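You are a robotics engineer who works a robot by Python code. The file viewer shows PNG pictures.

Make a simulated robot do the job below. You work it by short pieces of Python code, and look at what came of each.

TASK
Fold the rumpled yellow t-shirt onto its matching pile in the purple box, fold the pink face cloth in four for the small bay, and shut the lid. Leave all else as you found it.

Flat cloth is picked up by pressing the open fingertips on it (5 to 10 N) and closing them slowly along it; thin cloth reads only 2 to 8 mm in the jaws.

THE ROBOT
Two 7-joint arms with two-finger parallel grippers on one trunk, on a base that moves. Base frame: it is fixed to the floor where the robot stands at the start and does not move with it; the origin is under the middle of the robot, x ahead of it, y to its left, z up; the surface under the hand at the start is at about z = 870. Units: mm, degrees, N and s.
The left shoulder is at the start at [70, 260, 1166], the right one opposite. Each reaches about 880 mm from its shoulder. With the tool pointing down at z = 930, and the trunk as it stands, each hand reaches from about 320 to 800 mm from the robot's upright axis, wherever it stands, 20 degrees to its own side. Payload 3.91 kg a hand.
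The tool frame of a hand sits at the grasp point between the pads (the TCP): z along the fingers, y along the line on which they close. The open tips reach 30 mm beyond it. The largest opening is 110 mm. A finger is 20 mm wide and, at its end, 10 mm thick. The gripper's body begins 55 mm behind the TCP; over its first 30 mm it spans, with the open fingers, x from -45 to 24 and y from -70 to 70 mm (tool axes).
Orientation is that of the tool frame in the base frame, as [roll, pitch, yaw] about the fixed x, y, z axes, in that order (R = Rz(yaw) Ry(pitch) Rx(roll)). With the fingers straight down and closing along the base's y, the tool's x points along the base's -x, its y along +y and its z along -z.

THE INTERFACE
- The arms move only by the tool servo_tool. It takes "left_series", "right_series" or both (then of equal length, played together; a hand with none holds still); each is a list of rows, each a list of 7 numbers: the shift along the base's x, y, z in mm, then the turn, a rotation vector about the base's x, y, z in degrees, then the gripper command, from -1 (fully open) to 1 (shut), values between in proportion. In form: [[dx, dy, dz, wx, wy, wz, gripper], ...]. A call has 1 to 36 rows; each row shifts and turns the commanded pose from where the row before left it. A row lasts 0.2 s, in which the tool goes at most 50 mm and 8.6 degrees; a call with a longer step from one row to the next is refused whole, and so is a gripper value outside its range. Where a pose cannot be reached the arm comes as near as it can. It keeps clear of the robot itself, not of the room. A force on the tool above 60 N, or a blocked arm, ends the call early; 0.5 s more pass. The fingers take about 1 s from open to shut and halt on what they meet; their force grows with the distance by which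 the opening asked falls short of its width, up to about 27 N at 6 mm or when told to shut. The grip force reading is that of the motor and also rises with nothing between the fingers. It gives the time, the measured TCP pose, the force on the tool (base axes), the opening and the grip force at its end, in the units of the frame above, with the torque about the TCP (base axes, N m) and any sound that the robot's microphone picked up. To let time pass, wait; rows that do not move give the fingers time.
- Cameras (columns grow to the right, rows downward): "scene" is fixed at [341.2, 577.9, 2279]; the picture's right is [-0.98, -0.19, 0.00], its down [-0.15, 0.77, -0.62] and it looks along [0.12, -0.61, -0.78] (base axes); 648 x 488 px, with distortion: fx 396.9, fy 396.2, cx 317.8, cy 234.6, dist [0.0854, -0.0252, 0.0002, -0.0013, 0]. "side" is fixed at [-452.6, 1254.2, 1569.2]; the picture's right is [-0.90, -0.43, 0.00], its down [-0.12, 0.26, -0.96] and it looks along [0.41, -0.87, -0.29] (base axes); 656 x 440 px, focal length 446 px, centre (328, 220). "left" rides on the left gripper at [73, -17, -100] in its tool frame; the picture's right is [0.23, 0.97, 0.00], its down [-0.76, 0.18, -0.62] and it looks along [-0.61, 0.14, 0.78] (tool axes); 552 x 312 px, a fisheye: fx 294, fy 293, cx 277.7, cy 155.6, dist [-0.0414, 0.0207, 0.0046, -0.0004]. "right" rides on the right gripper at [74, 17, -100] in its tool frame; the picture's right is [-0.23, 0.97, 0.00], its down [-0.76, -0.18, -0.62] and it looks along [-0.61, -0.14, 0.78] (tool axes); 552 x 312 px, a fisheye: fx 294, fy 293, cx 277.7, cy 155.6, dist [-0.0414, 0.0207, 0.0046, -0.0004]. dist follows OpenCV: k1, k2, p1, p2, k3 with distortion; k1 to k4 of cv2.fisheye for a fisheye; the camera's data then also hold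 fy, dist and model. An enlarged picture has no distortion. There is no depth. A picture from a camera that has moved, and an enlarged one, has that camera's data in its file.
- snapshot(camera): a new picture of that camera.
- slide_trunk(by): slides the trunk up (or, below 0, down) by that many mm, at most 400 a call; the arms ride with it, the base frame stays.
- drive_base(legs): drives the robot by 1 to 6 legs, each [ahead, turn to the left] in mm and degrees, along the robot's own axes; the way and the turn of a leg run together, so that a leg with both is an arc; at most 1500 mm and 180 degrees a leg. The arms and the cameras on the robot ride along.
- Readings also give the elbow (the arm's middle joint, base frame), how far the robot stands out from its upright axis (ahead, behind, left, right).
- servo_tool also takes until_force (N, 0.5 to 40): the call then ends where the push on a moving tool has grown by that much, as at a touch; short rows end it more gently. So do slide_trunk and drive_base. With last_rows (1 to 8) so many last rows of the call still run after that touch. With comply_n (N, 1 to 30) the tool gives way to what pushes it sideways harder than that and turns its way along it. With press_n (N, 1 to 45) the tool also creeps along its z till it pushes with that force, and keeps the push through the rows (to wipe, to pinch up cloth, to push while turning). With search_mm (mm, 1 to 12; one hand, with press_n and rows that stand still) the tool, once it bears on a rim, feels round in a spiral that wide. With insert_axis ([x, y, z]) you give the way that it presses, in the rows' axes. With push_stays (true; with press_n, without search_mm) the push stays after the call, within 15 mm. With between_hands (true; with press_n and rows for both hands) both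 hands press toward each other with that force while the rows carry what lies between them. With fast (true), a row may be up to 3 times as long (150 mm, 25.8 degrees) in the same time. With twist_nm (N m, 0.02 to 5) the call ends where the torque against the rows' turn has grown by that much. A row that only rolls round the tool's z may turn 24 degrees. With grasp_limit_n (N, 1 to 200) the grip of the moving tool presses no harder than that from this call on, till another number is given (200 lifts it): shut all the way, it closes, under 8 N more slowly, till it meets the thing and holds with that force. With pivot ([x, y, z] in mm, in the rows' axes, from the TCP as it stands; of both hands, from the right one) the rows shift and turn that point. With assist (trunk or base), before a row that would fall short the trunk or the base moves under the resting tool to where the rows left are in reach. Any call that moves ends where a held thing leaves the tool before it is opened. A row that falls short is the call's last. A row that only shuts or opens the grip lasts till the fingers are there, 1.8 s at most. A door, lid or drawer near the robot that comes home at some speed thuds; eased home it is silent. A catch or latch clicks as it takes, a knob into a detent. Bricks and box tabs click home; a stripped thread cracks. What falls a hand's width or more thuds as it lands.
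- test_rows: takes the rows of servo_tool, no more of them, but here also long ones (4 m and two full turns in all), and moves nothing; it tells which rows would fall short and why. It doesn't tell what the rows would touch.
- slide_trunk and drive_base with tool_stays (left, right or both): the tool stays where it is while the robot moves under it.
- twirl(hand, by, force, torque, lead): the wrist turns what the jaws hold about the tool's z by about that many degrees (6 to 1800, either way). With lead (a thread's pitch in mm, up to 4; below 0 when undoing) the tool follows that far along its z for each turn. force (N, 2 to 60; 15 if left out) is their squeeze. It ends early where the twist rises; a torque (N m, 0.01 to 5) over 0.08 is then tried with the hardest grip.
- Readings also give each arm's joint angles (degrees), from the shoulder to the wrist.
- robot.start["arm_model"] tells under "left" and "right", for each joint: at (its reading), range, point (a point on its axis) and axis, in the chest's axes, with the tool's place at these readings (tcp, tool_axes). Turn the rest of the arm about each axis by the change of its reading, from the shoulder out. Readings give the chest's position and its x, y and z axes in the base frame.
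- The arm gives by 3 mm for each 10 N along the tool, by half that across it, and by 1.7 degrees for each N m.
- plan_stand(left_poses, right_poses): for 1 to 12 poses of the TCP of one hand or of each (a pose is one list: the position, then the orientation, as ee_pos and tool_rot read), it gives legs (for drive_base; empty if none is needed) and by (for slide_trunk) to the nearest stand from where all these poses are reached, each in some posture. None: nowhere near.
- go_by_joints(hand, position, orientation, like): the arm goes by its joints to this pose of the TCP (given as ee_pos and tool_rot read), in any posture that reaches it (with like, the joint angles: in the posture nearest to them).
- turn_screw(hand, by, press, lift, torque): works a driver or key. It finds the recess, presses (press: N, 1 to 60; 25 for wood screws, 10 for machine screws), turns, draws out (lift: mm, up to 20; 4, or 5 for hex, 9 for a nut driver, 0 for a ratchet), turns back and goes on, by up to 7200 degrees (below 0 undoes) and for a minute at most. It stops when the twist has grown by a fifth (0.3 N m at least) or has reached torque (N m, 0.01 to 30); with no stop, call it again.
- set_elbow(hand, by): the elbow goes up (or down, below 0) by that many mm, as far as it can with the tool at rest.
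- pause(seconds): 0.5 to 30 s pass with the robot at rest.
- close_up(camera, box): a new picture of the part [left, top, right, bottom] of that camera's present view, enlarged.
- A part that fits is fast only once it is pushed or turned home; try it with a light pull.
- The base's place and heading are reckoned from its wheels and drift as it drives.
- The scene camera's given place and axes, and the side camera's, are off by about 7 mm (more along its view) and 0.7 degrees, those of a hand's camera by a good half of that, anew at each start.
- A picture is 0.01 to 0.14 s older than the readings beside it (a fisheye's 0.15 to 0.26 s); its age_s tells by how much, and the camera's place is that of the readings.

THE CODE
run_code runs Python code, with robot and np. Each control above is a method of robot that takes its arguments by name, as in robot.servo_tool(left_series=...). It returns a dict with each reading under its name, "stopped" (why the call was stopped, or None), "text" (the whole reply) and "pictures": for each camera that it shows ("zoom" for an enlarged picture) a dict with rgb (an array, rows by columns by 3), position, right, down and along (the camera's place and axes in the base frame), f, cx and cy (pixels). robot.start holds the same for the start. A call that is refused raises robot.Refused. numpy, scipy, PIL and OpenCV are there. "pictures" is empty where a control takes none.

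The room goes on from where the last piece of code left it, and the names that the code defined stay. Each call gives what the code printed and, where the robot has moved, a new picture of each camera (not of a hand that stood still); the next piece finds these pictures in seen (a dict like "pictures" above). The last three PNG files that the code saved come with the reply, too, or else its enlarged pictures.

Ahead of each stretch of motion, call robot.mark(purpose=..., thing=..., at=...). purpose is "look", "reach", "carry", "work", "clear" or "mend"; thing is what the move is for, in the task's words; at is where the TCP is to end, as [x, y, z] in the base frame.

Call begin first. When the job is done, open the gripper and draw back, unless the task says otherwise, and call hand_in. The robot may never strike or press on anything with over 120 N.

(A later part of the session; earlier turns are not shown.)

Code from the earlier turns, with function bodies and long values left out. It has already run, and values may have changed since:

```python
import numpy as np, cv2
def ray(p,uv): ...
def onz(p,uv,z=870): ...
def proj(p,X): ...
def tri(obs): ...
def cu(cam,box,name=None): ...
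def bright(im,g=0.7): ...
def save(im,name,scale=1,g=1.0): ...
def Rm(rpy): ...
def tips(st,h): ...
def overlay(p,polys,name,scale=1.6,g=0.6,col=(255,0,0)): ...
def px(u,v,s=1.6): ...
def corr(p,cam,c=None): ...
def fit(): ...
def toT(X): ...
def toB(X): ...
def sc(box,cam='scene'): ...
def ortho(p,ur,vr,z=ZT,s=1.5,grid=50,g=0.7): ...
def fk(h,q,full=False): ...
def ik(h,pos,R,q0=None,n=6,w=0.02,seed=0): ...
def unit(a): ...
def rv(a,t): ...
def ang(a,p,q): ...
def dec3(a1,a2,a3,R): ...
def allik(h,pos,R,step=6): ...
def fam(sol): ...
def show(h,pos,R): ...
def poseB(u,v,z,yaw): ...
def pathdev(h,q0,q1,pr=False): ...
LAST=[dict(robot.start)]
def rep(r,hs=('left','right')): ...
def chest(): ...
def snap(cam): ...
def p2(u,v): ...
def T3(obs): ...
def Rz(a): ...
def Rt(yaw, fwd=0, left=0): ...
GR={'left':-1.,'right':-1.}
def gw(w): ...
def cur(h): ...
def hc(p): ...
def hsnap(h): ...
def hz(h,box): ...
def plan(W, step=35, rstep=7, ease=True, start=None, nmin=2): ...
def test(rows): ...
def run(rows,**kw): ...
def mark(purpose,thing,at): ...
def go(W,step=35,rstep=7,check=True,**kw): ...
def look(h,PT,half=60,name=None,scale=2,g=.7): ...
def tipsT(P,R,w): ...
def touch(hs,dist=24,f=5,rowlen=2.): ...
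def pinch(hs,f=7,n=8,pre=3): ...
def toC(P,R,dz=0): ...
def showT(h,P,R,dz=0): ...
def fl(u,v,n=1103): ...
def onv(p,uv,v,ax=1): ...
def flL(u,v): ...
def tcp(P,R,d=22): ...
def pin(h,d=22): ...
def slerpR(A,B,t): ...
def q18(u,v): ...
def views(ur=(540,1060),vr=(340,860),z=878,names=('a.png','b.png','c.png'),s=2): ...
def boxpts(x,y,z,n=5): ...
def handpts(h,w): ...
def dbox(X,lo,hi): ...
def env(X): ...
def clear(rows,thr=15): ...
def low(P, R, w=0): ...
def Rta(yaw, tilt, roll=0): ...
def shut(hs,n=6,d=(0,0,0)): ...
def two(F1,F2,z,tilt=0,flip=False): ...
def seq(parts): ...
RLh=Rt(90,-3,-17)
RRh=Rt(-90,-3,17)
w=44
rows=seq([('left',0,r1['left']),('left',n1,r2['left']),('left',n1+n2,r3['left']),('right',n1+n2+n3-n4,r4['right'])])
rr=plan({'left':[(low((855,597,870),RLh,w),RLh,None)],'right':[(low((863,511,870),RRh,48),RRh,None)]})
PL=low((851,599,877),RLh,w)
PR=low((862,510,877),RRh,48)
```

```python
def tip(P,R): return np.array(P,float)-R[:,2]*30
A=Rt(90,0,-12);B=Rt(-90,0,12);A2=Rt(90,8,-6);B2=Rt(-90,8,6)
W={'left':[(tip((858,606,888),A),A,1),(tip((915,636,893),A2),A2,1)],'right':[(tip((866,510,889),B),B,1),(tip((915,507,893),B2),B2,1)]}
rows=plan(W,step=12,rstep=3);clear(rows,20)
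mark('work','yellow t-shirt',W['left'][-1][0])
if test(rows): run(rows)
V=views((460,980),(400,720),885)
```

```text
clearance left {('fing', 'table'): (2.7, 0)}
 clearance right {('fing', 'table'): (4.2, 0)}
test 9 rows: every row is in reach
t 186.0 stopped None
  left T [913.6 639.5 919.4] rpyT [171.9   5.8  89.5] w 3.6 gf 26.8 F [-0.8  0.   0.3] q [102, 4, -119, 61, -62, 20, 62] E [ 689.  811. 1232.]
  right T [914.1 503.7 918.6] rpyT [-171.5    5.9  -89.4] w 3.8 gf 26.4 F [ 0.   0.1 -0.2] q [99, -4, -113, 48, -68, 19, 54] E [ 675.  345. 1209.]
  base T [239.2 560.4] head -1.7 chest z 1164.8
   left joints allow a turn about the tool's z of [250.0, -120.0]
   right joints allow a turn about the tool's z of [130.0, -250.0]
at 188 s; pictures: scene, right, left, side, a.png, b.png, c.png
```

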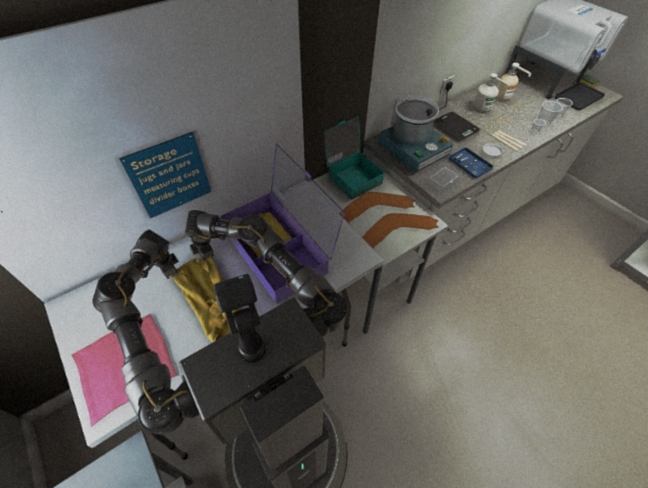

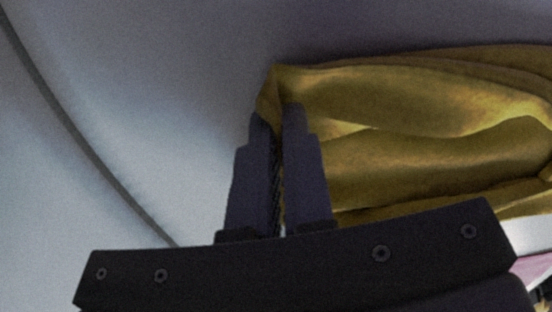

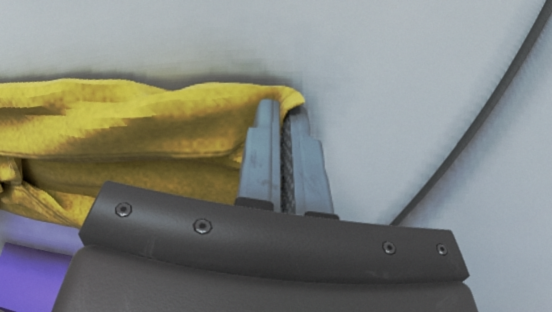

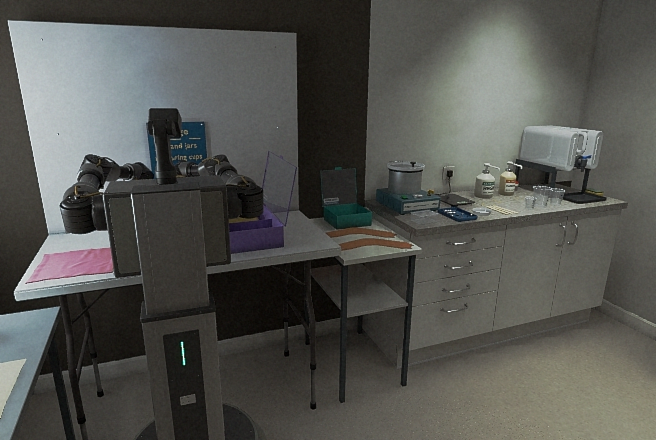

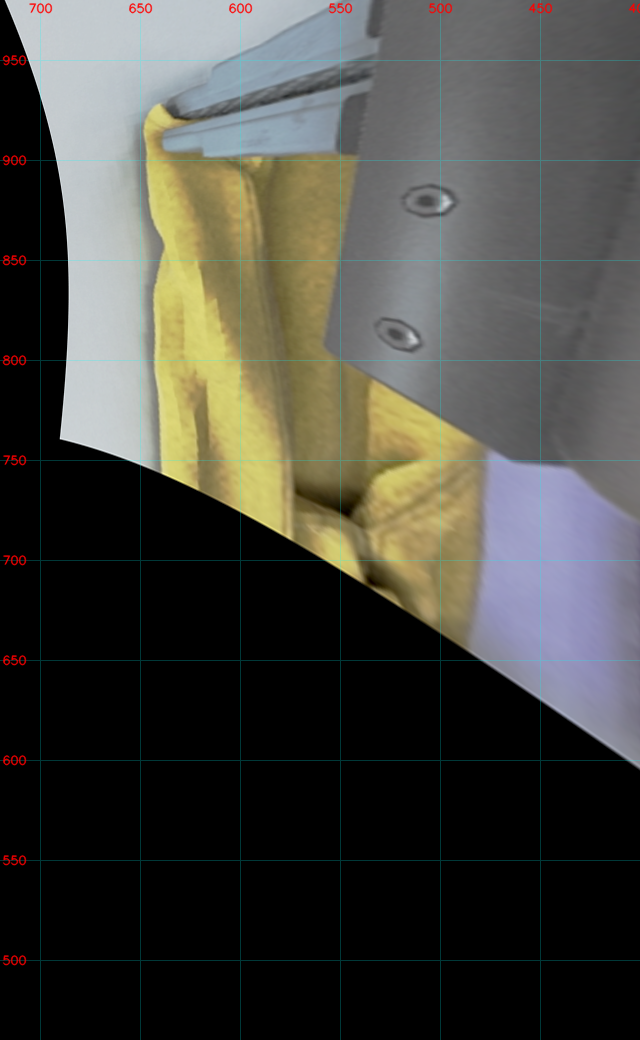

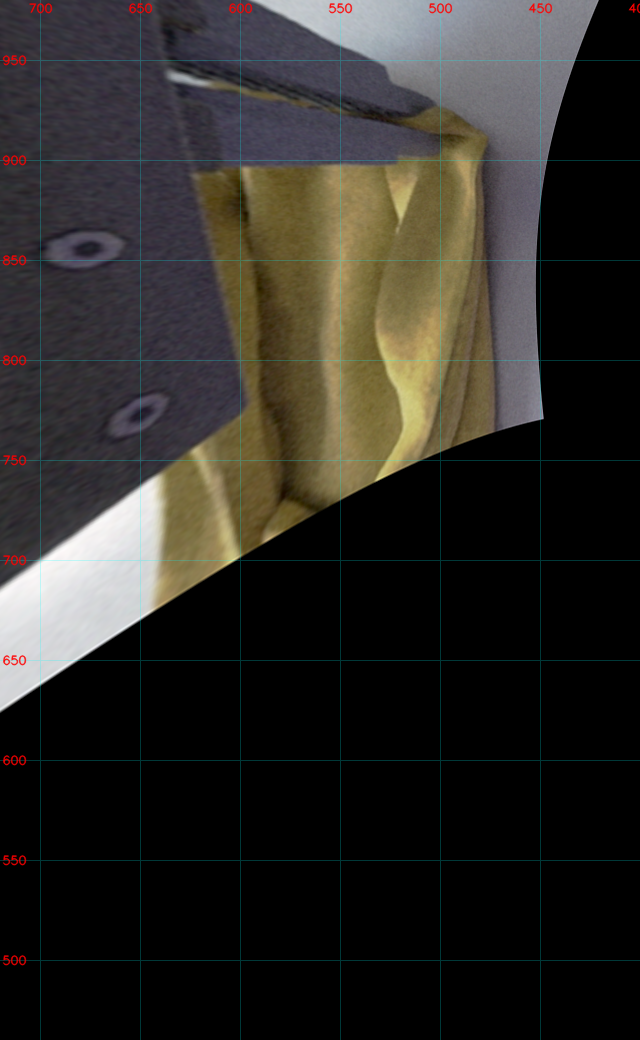

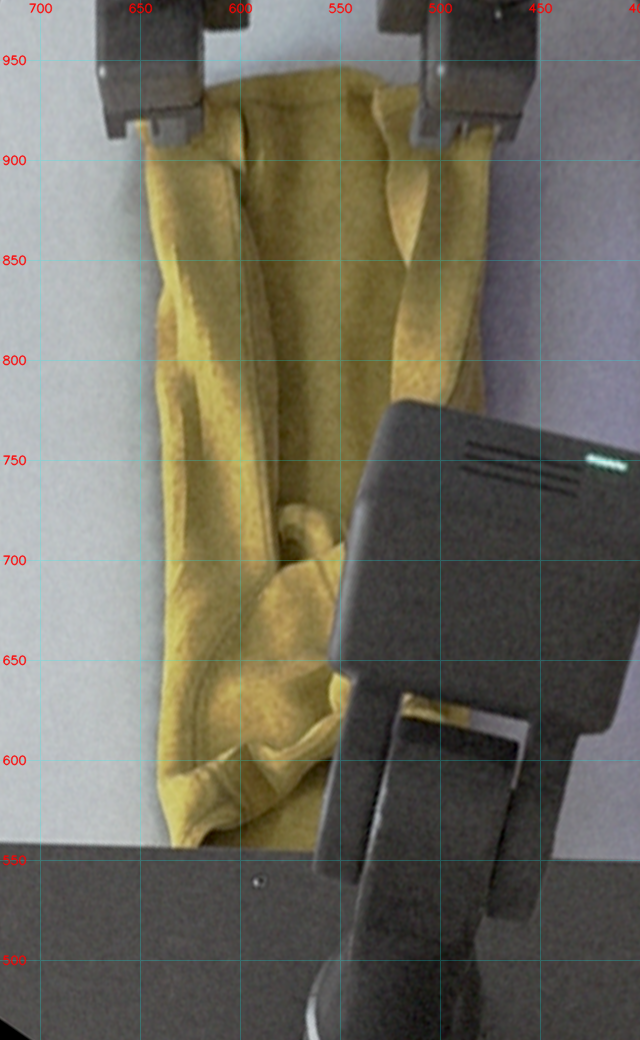

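```python
A=Rt(90,0,-5);B=Rt(-90,0,5)
pts=[(897,935),(862,985),(812,1022)]
W={'left':[(tip((u,636,z),A),A,1) for u,z in pts],'right':[(tip((u,506,z),B),B,1) for u,z in pts]}
rows=plan(W,step=22,rstep=4);clear(rows,20)
mark('work','yellow t-shirt',(555,636,935))
if test(rows):
    run(rows)
    rep(robot.drive_base(legs=[[-140,0]]))
V=views((460,900),(400,720),885)
```

```text
clearance left {('fing', 'table'): (18.4, 0)}
 clearance right {('fing', 'table'): (17.6, 0)}
test 10 rows: every row is in reach
t 191.5 stopped None
  left T [ 814.5  638.4 1051.6] rpyT [179.8   4.8  90.2] w 3.6 gf 26.3 F [-0.1 -0.6 -0.4] q [119, 10, -114, 82, -70, 32, 75] E [ 651.  847. 1341.]
  right T [ 814.7  503.7 1051.8] rpyT [179.9   5.  -90.3] w 3.8 gf 26.7 F [ 0.3 -0.3 -0.1] q [118, 2, -113, 75, -71, 35, 72] E [ 641.  304. 1335.]
  base T [239.2 560.4] head -1.7 chest z 1166.0
   left joints allow a turn about the tool's z of [260.0, -100.0]
   right joints allow a turn about the tool's z of [100.0, -270.0]
t 193.0 stopped None
  left T [ 677.8  642.7 1050.9] rpyT [-179.8    4.8   90.2] w 3.6 gf 26.9 F [-0.1  0.1 -0.4] q [119, 10, -114, 82, -70, 33, 75] E [ 513.  850. 1340.]
  right T [ 677.5  507.8 1050.9] rpyT [179.7   5.  -90.3] w 3.8 gf 27.1 F [ 0.5 -0.1 -0.5] q [118, 2, -113, 75, -71, 35, 72] E [ 501.  309. 1335.]
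  base T [100.9 567.7] head -1.6 chest z 1165.9
at 194 s; pictures: scene, right, left, side, a.png, b.png, c.png
```

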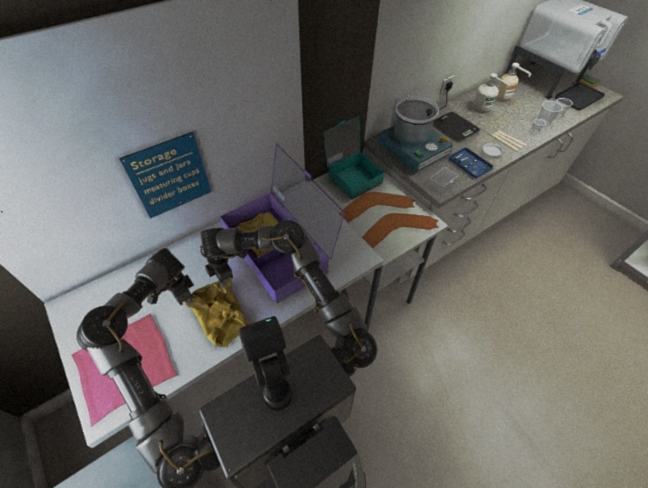

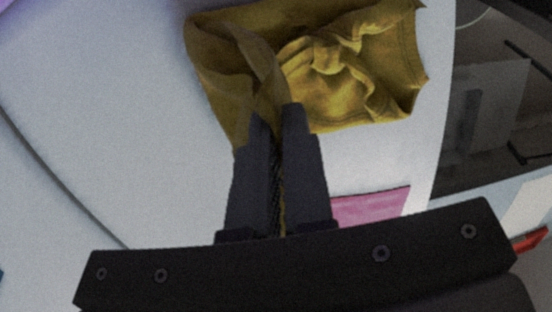

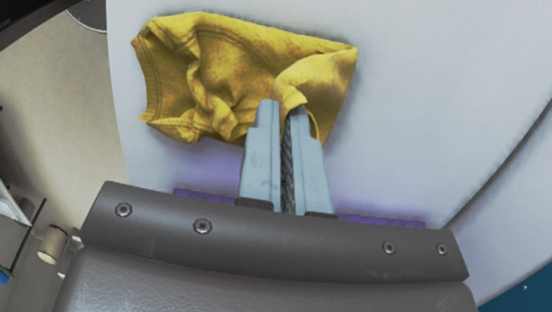

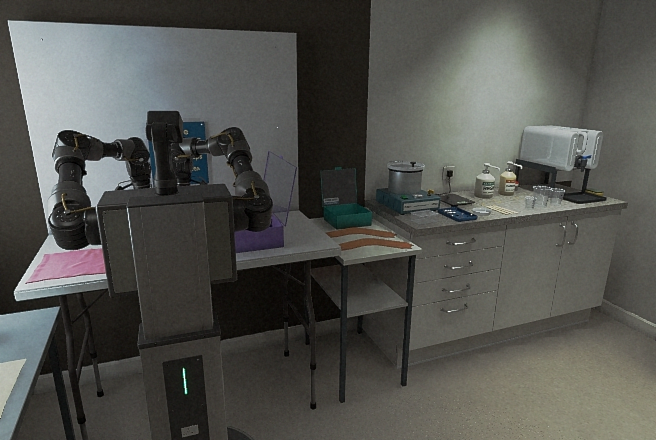

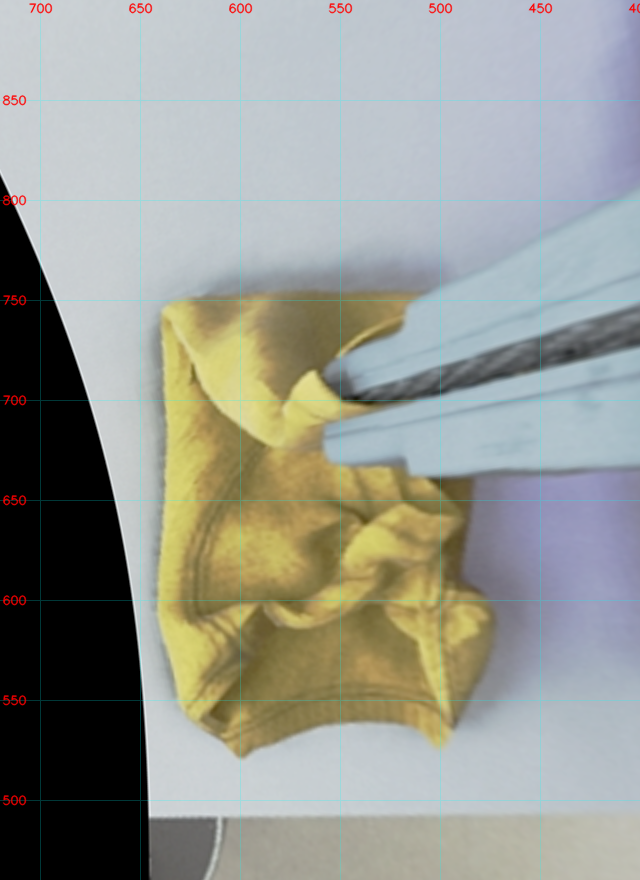

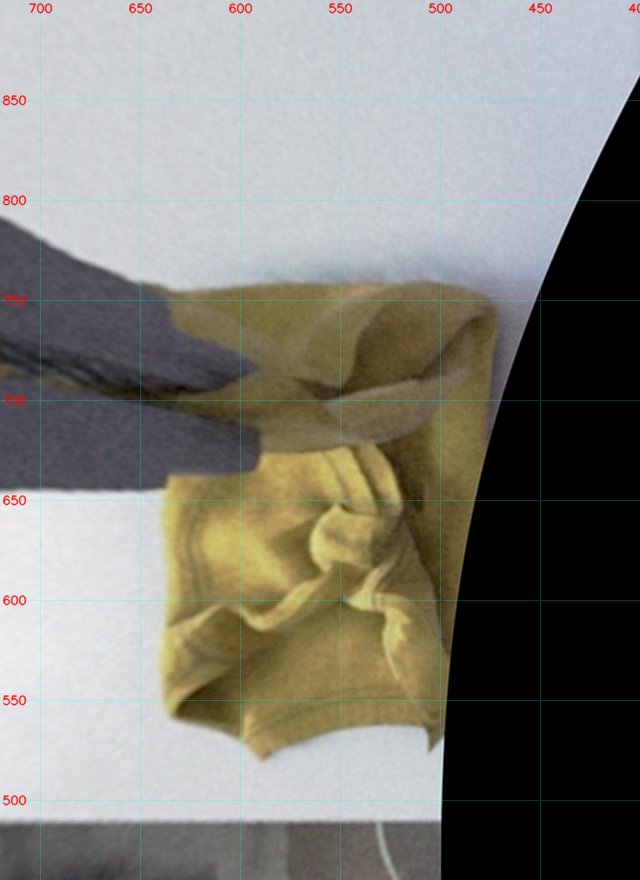

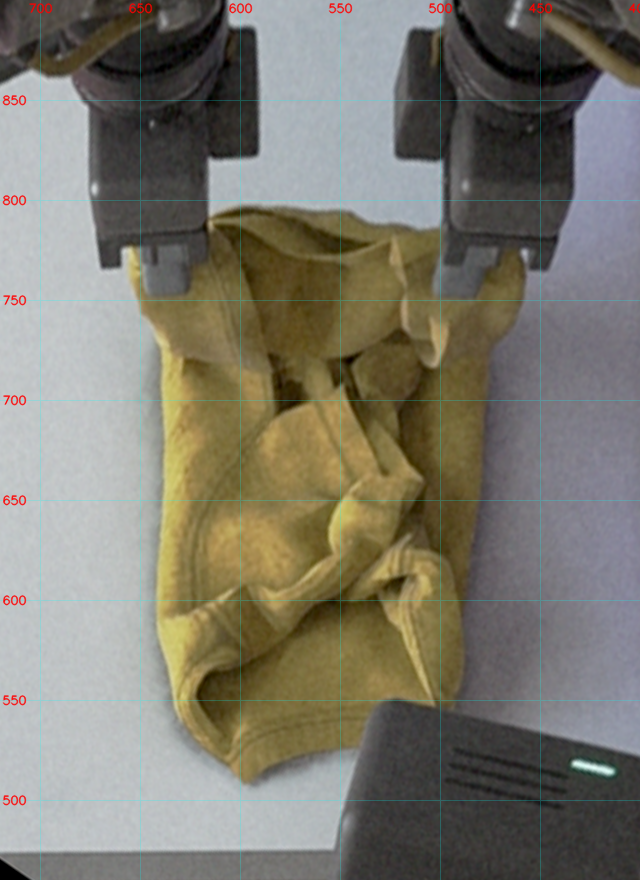

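```python
pts=[(625,997,10),(582,955,22),(558,918,32),(552,899,35)]
W={'left':[(tip((u,637,z),Rt(90,t,-8)),Rt(90,t,-8),1) for u,z,t in pts],'right':[(tip((u,507,z),Rt(-90,t,8)),Rt(-90,t,8),1) for u,z,t in pts]}
for h in W: showT(h,W[h][-1][0].round(),W[h][-1][1])
rows=plan(W,step=18,rstep=4);clear(rows,20)
if test(rows):
    run(rows)
    V=views((460,900),(400,720),890)
```

```text
left [535. 641. 923.] [0.57, -0.13, -0.81] 0  | Adn sw141..177 mg4 q[109, 0, -118, 140, -79, -37, 143] Ez1278
right [535. 503. 923.] [0.57, 0.13, -0.81] 0  | Adn sw134..170 mg9 q[117, -14, -128, 135, -63, -37, 143] Ez1314
 clearance left {}
 clearance right {}
test 13 rows: every row is in reach
t 196.6 stopped None
  left T [534.6 641.1 924.5] rpyT [144.6   7.5  87.2] w 3.6 gf 26.7 F [-0.4 -0.3  0.3] q [115, -3, -124, 140, -70, -38, 142] E [ 524.  771. 1307.]
  right T [535.4 503.  924.9] rpyT [-144.9    7.5  -87.5] w 3.8 gf 27.5 F [ 0.5 -0.2 -0.2] q [113, -4, -120, 135, -70, -35, 136] E [ 515.  346. 1297.]
  base T [100.7 567.7] head -1.6 chest z 1165.0
   left joints allow a turn about the tool's z of [310.0, -30.0]
   right joints allow a turn about the tool's z of [30.0, -300.0]
at 198 s; pictures: scene, right, left, side, a.png, b.png, c.png
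```

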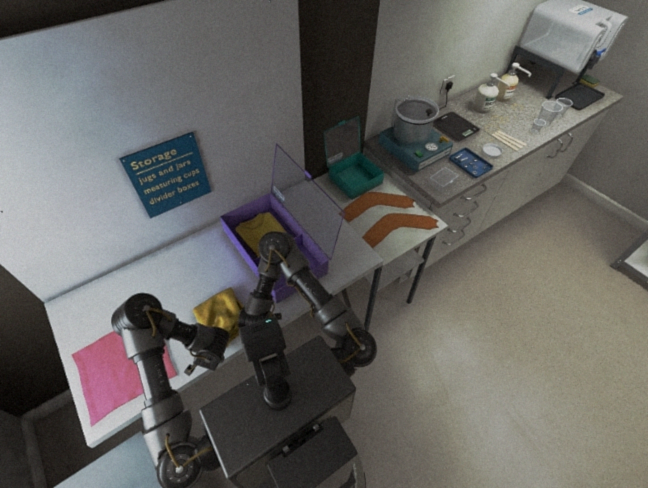

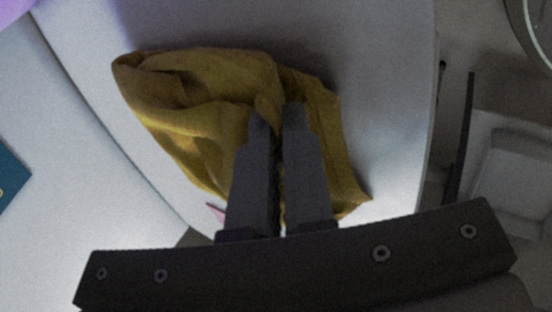

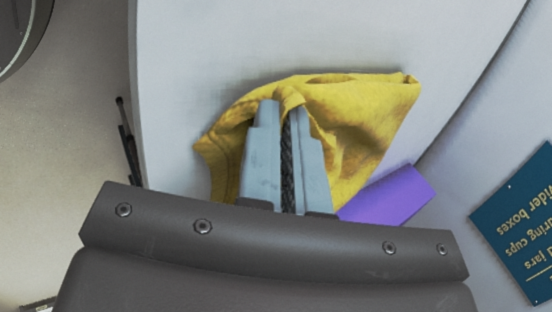

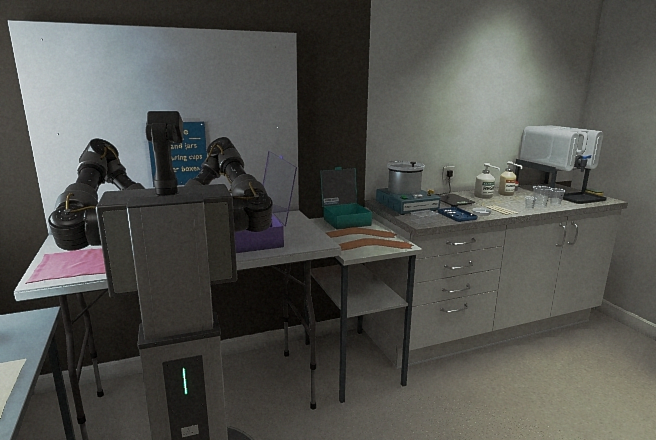

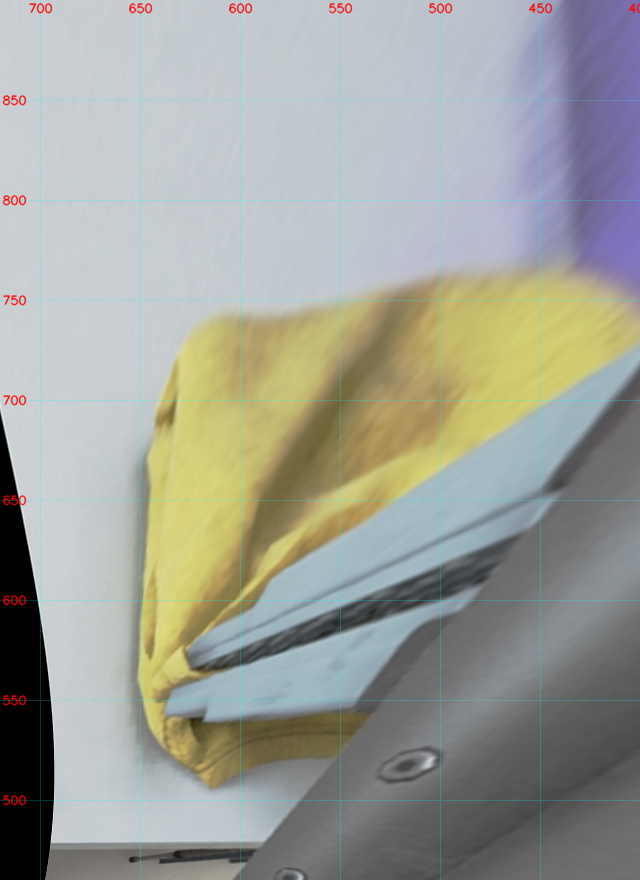

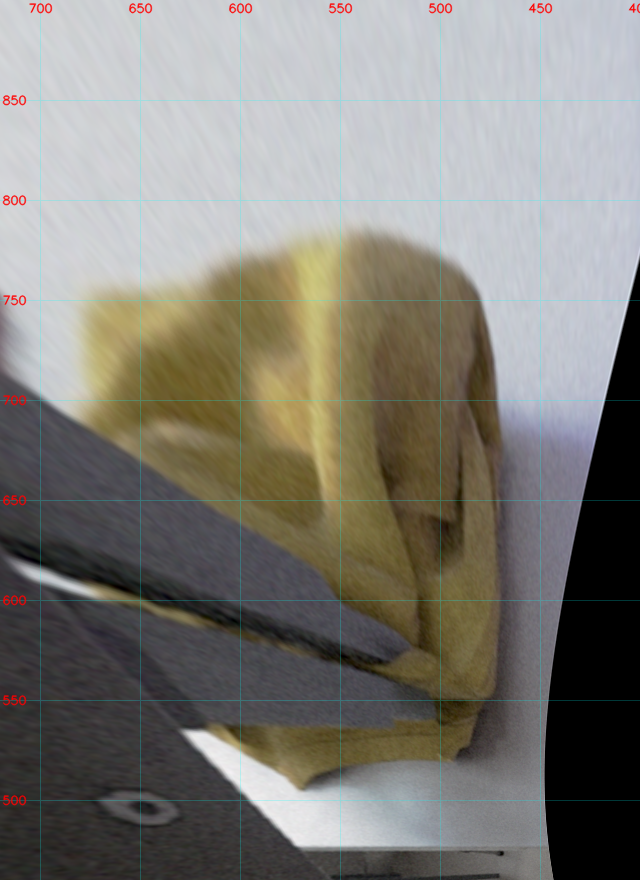

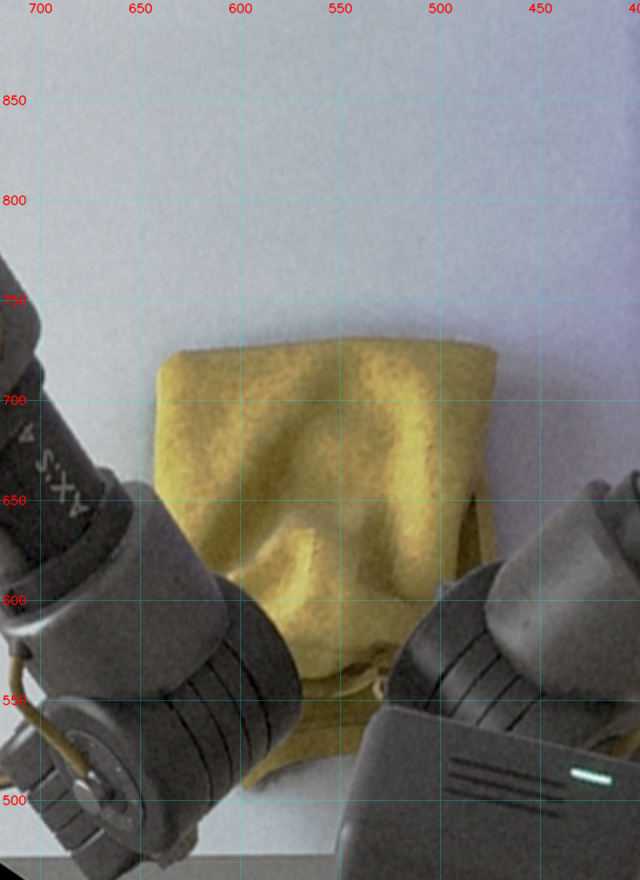

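```python
W={}
for h,v,s in(('left',637,1),('right',507,-1)):
    p,R=cur(h)
    W[h]=[(p+[0,0,-2],R,gw(20))]
r1=plan(W,nmin=3,ease=False)
for h in r1: r1[h][:,6]=[gw(10),gw(20),gw(20)]
W={};st={}
for h,v,s in(('left',637,1),('right',507,-1)):
    p,R=cur(h);p=p+[0,0,-2];st[h]=(p,R)
    W[h]=[(p-R[:,2]*22+[0,s*4,4],R,gw(22)),((545,v+s*22,990),Rt(s*90,18,-s*8),gw(40)),((650,v+s*35,1015),Rt(s*90,3,-s*8),gw(60))]
G0=dict(GR);GR.update(left=gw(20),right=gw(20))
r2=plan(W,step=28,rstep=6,start=st);GR.update(G0)
rows={h:np.r_[r1[h],r2[h]] for h in r1}
mark('clear','yellow t-shirt',(650,672,1015))
if test(rows):
    run(rows)
    V=views((460,800),(420,700),890,s=2.5)
```

```text
test 13 rows: every row is in reach
t 212.6 stopped None
  left T [ 653.3  672.5 1014.8] rpyT [177.    7.7  90.3] w 61.0 gf 0.1 F [-0.1  0.4  0.2] q [119, 18, -117, 98, -60, 23, 84] E [ 507.  904. 1335.]
  right T [ 652.7  472.5 1014.8] rpyT [-176.8    7.9  -89.7] w 60.7 gf 0.0 F [-0.1 -0.3 -0.4] q [119, 12, -117, 93, -59, 25, 82] E [ 496.  244. 1334.]
  base T [100.6 567.7] head -1.5 chest z 1165.9
   left joints allow a turn about the tool's z of [260.0, -90.0]
   right joints allow a turn about the tool's z of [90.0, -270.0]
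at 213 s; pictures: scene, right, left, side, a.png, b.png, c.png
```

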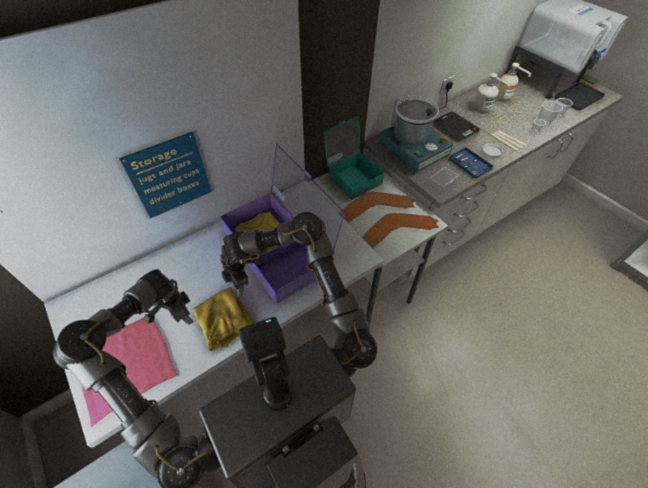

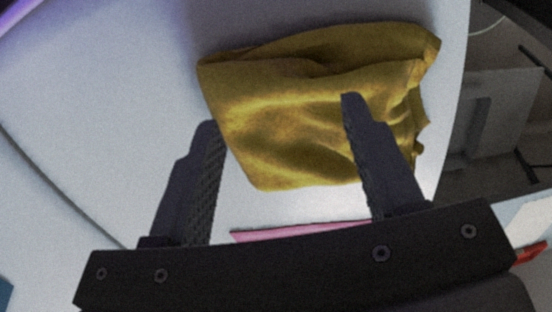

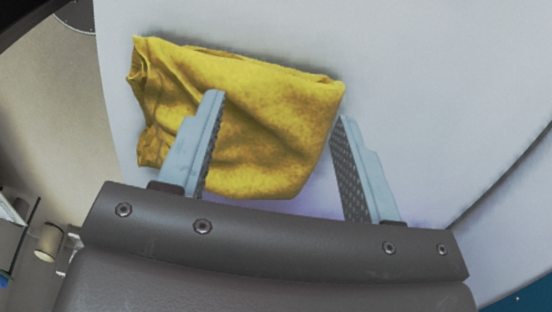

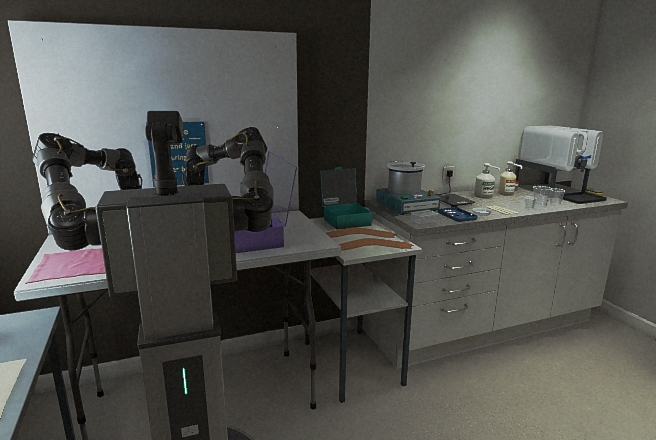

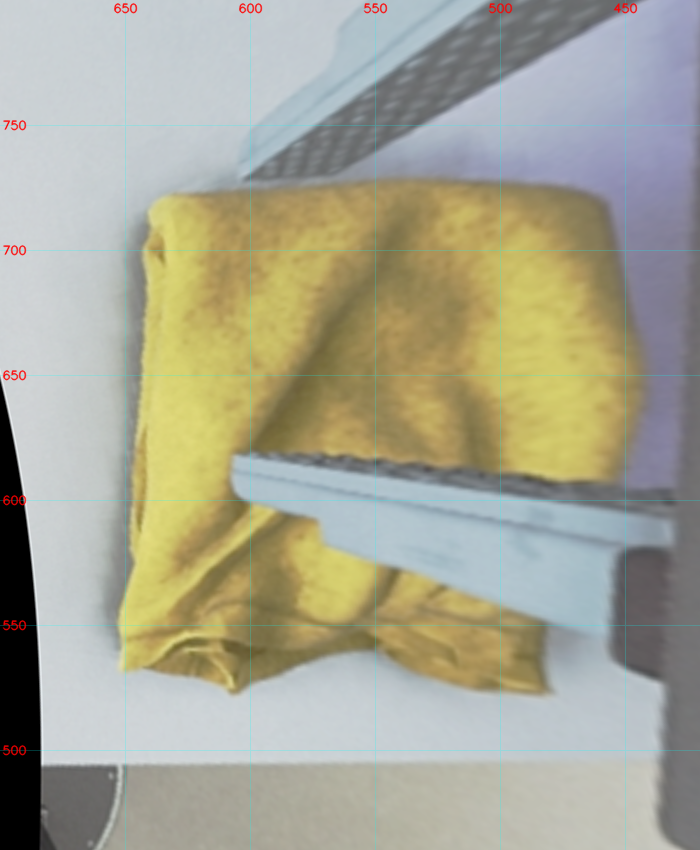

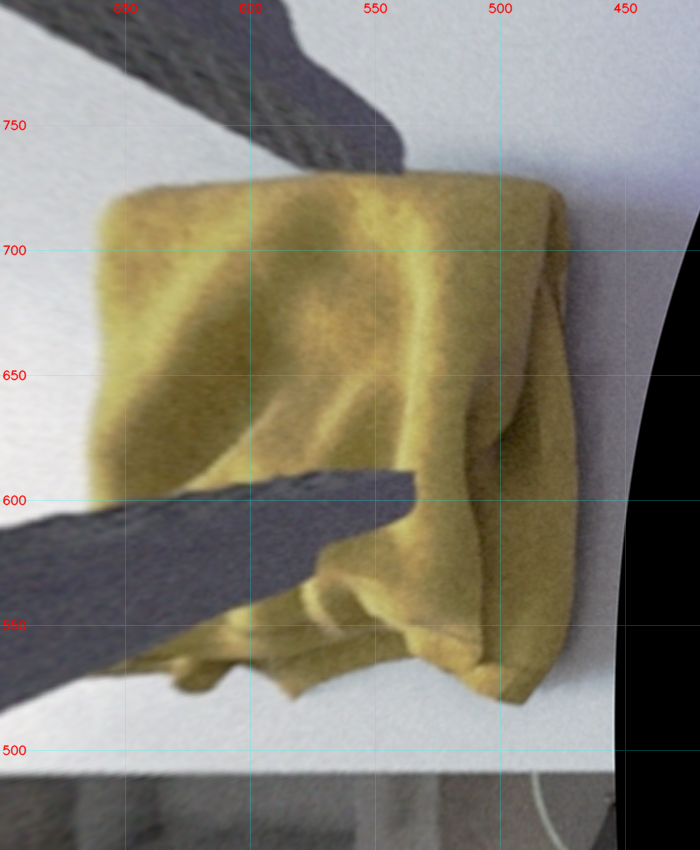

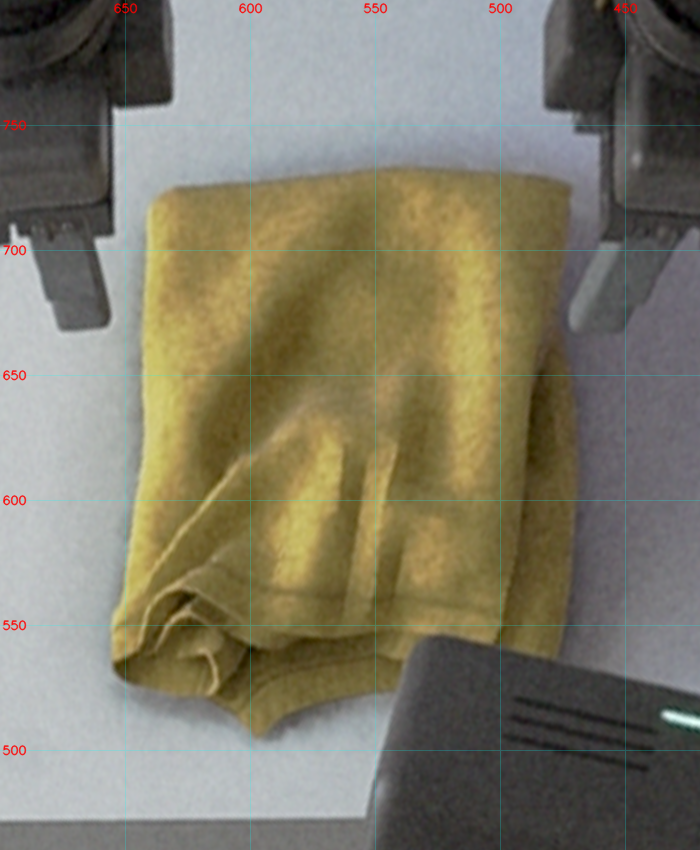

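```python
import matplotlib
```

```text
Traceback (most recent call last):
  File "code81", line 2, in <module>
    import matplotlib
ModuleNotFoundError: No module named 'matplotlib'
at 213 s; pictures: none, as the robot has not moved
```

```python
def hmap(pics,ur,vr,zs,s=1.0,sig=7,name='a.png',lo=869,hi=950,scale=3,col='yellow'):
    us=np.arange(ur[1],ur[0],-1/s); vs=np.arange(vr[1],vr[0],-1/s); Vv,U=np.meshgrid(vs,us)
    G=[];M=[]
    for p in pics:
        rgb=p['rgb'].astype(np.float32); g=np.log(cv2.GaussianBlur(rgb[...,:2].mean(2),(0,0),1.0)+8)
        m=((rgb[...,0]>1.35*rgb[...,2]+4)&(rgb[...,1]>1.2*rgb[...,2]+2)) if col=='yellow' else (rgb[...,0]>1.25*rgb[...,1])
        G.append(g);M.append(cv2.GaussianBlur(m.astype(np.float32),(0,0),1))
    S=[]
    for z in zs:
        X=toB(np.stack([U.ravel(),Vv.ravel(),np.full(U.size,z)],1));I=[];K=[]
        for p,g,m in zip(pics,G,M):
            uv=proj(p,X).reshape(*U.shape,2).astype(np.float32)
            k=cv2.remap(m,uv[...,0],uv[...,1],cv2.INTER_LINEAR);a=cv2.remap(g,uv[...,0],uv[...,1],cv2.INTER_LINEAR)
            k=(k>.8).astype(np.float32)
            a=(a-cv2.GaussianBlur(a*k,(0,0),sig*s)/(cv2.GaussianBlur(k,(0,0),sig*s)+1e-4))*k
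            I.append(a);K.append(k)
        sc_=0;wt=0
        B=lambda x:cv2.GaussianBlur(x,(0,0),sig*s)
        for i in range(len(I)):
            for j in range(i):
                k=K[i]*K[j];c=B(I[i]*I[j]*k)/np.sqrt(B(I[i]**2*k)*B(I[j]**2*k)+1e-8);w=B(k)
                sc_=sc_+c*w;wt=wt+w
        S.append(cv2.GaussianBlur(sc_/(wt+.5),(0,0),3*s))
    S=np.array(S);Z=np.array(zs)[S.argmax(0)];Q=S.max(0)
    im=cv2.applyColorMap(np.clip((Z-lo)/(hi-lo)*255,0,255).astype(np.uint8),cv2.COLORMAP_TURBO)[...,::-1].copy();im[Q<.25]=90
    im=cv2.resize(im,None,fx=scale,fy=scale,interpolation=cv2.INTER_NEAREST)
    for u in range(int(np.ceil(ur[0]/20))*20,int(ur[1]),20):
        y=int((ur[1]-u)*s);cv2.putText(im,str(u),(0,y*scale+4),0,.4,(255,255,255),1,cv2.LINE_AA)
        for v in range(int(np.ceil(vr[0]/20))*20,int(vr[1]),20):
            x=int((vr[1]-v)*s)
            cv2.putText(im,str(v),(x*scale-12,12),0,.4,(255,255,255),1,cv2.LINE_AA)
            if y<Z.shape[0] and x<Z.shape[1] and Q[y,x]>.25: cv2.putText(im,str(int(Z[y,x]-lo)),(x*scale-8,y*scale+4),0,.45,(0,0,0),1,cv2.LINE_AA)
    save(im,name);return Z,Q
qL=look('left',(620,560,900),125);qR=look('right',(620,560,900),135);qS=look('scene',(620,560,900),40)
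Z,Q=hmap([qL,qR,qS],(490,750),(440,680),np.arange(869,955,2.))
save(qL['rgb'],'b.png',1.6,.7);save(qR['rgb'],'c.png',1.6,.6)
```

```text
at 213 s; pictures: a.png, b.png, c.png
```

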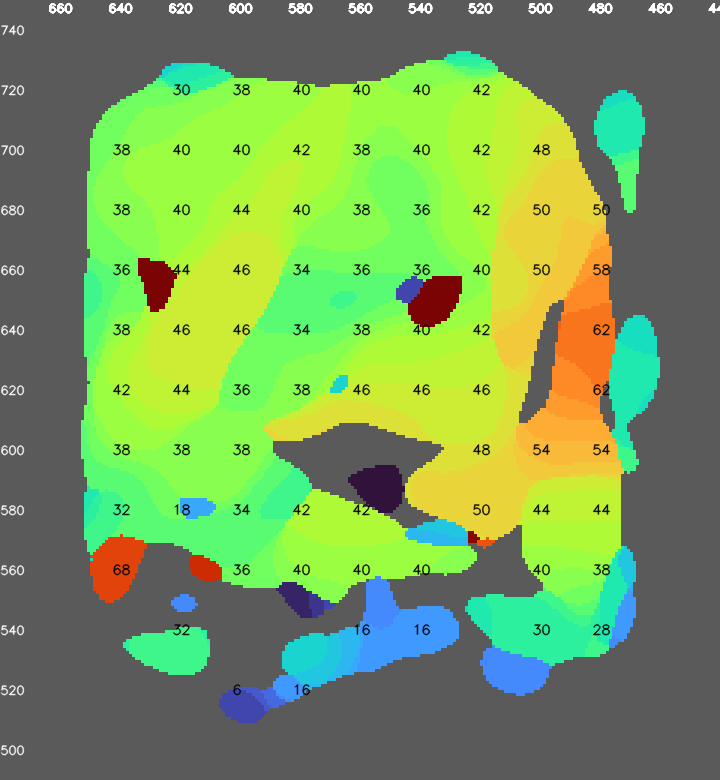

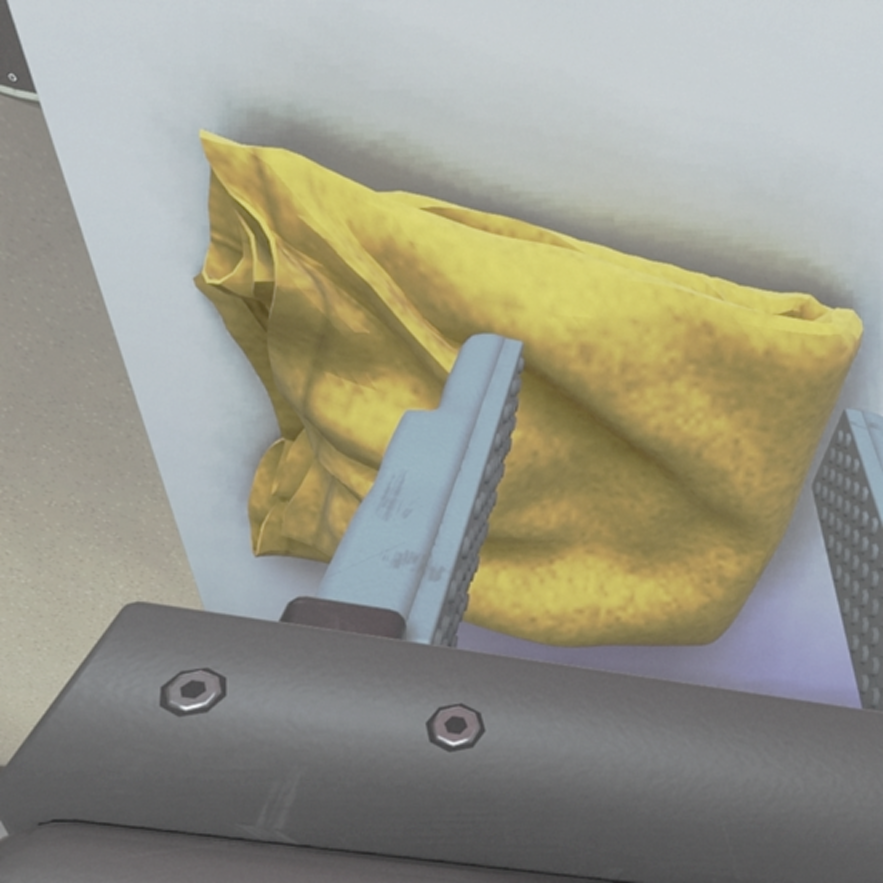

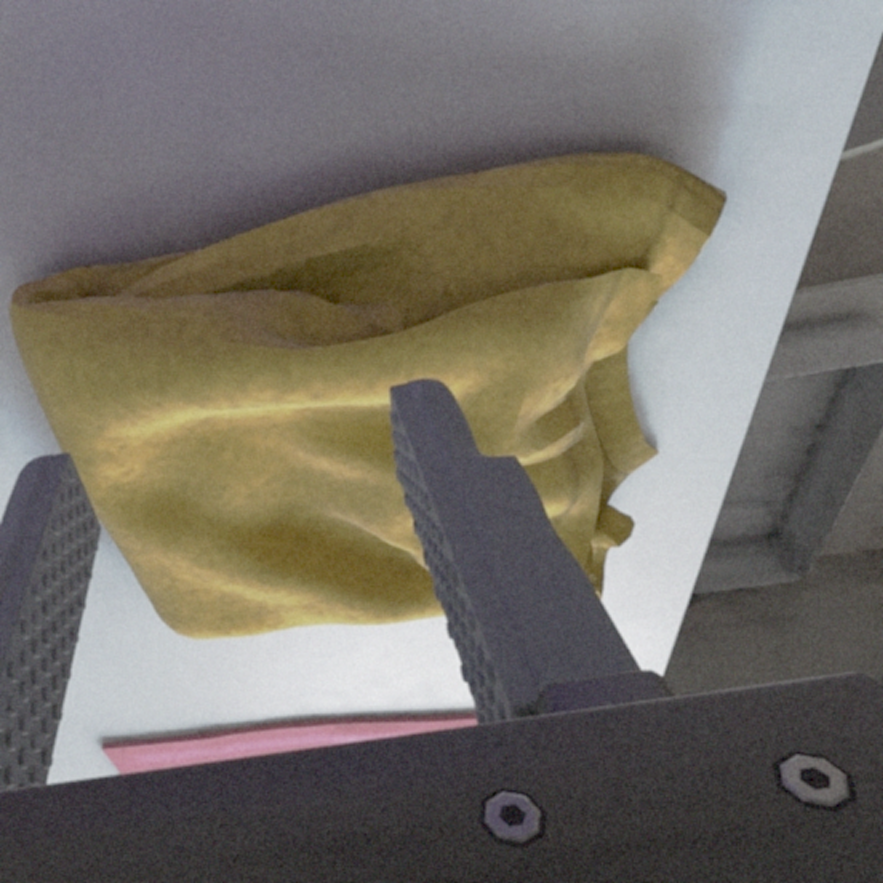

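```python
W={}
for h,v,s in(('left',623,1),('right',502,-1)):
    R=Rt(s*90,0,-s*7)
    W[h]=[(low((612,v+s*6,945),R,60),R,gw(60)),(low((610,v,915),R,60),R,None),(low((610,v,886),R,60),R,None)]
rows=plan(W,step=18,rstep=5)
rows={h:np.r_[v,[[0,0,0,0,0,0,gw(60)]]] for h,v in rows.items()}
mark('work','yellow t-shirt',W['left'][-1][0])
if test(rows): run(rows)
W={}
for h,v,s in(('left',623,1),('right',502,-1)):
    R=Rt(s*90,0,-s*7);R2=Rt(s*90,-4,-s*11)
    W[h]=[(low((610,v,925),R,60),R,gw(60)),(low((650,v+s*6,965),R,60),R,gw(50)),(low((705,v+s*6,955),R2,42),R2,gw(42))]
rows=plan(W,step=25,rstep=5)
mark('reach','yellow t-shirt',(709,625,905))
if test(rows): run(rows)
qL=look('left',(620,560,900),150);qR=look('right',(620,560,900),150);qS=look('scene',(620,560,900),40)
Z,Q=hmap([qL,qR,qS],(490,750),(440,680),np.arange(869,955,2.))
save(ortho(qS,(480,770),(420,700),z=900,s=2.5),'b.png')
```

```text
test 10 rows: every row is in reach
t 215.6 stopped None
  left T [613.1 626.5 917. ] rpyT [-179.8    7.3   89.7] w 60.2 gf 0.0 F [-0.7  0.3  0.6] q [109, 12, -118, 101, -56, 14, 91] E [ 538.  867. 1274.]
  right T [612.  497.7 917.2] rpyT [-180.     7.1  -90.2] w 57.8 gf 0.1 F [ 0.6 -0.2  1.1] q [109, 9, -119, 98, -55, 15, 89] E [ 522.  264. 1277.]
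  base T [100.7 567.7] head -1.5 chest z 1166.0
   left joints allow a turn about the tool's z of [270.0, -80.0]
   right joints allow a turn about the tool's z of [90.0, -270.0]
test 8 rows: every row is in reach
t 217.8 stopped None
  left T [709.7 634.3 988.3] rpyT [-176.1   10.7   90.6] w 43.2 gf 0.1 F [-0.1  0.3  0.1] q [113, 8, -122, 73, -59, 37, 72] E [ 532.  838. 1297.]
  right T [710.9 490.5 988. ] rpyT [176.   11.1 -90.3] w 41.8 gf 0.0 F [-0.2 -0.1 -0.5] q [113, 3, -124, 68, -57, 41, 70] E [ 518.  301. 1296.]
  base T [100.6 567.7] head -1.5 chest z 1165.7
   left joints allow a turn about the tool's z of [260.0, -110.0]
   right joints allow a turn about the tool's z of [120.0, -260.0]
at 218 s; pictures: scene, right, left, side, a.png, b.png
```

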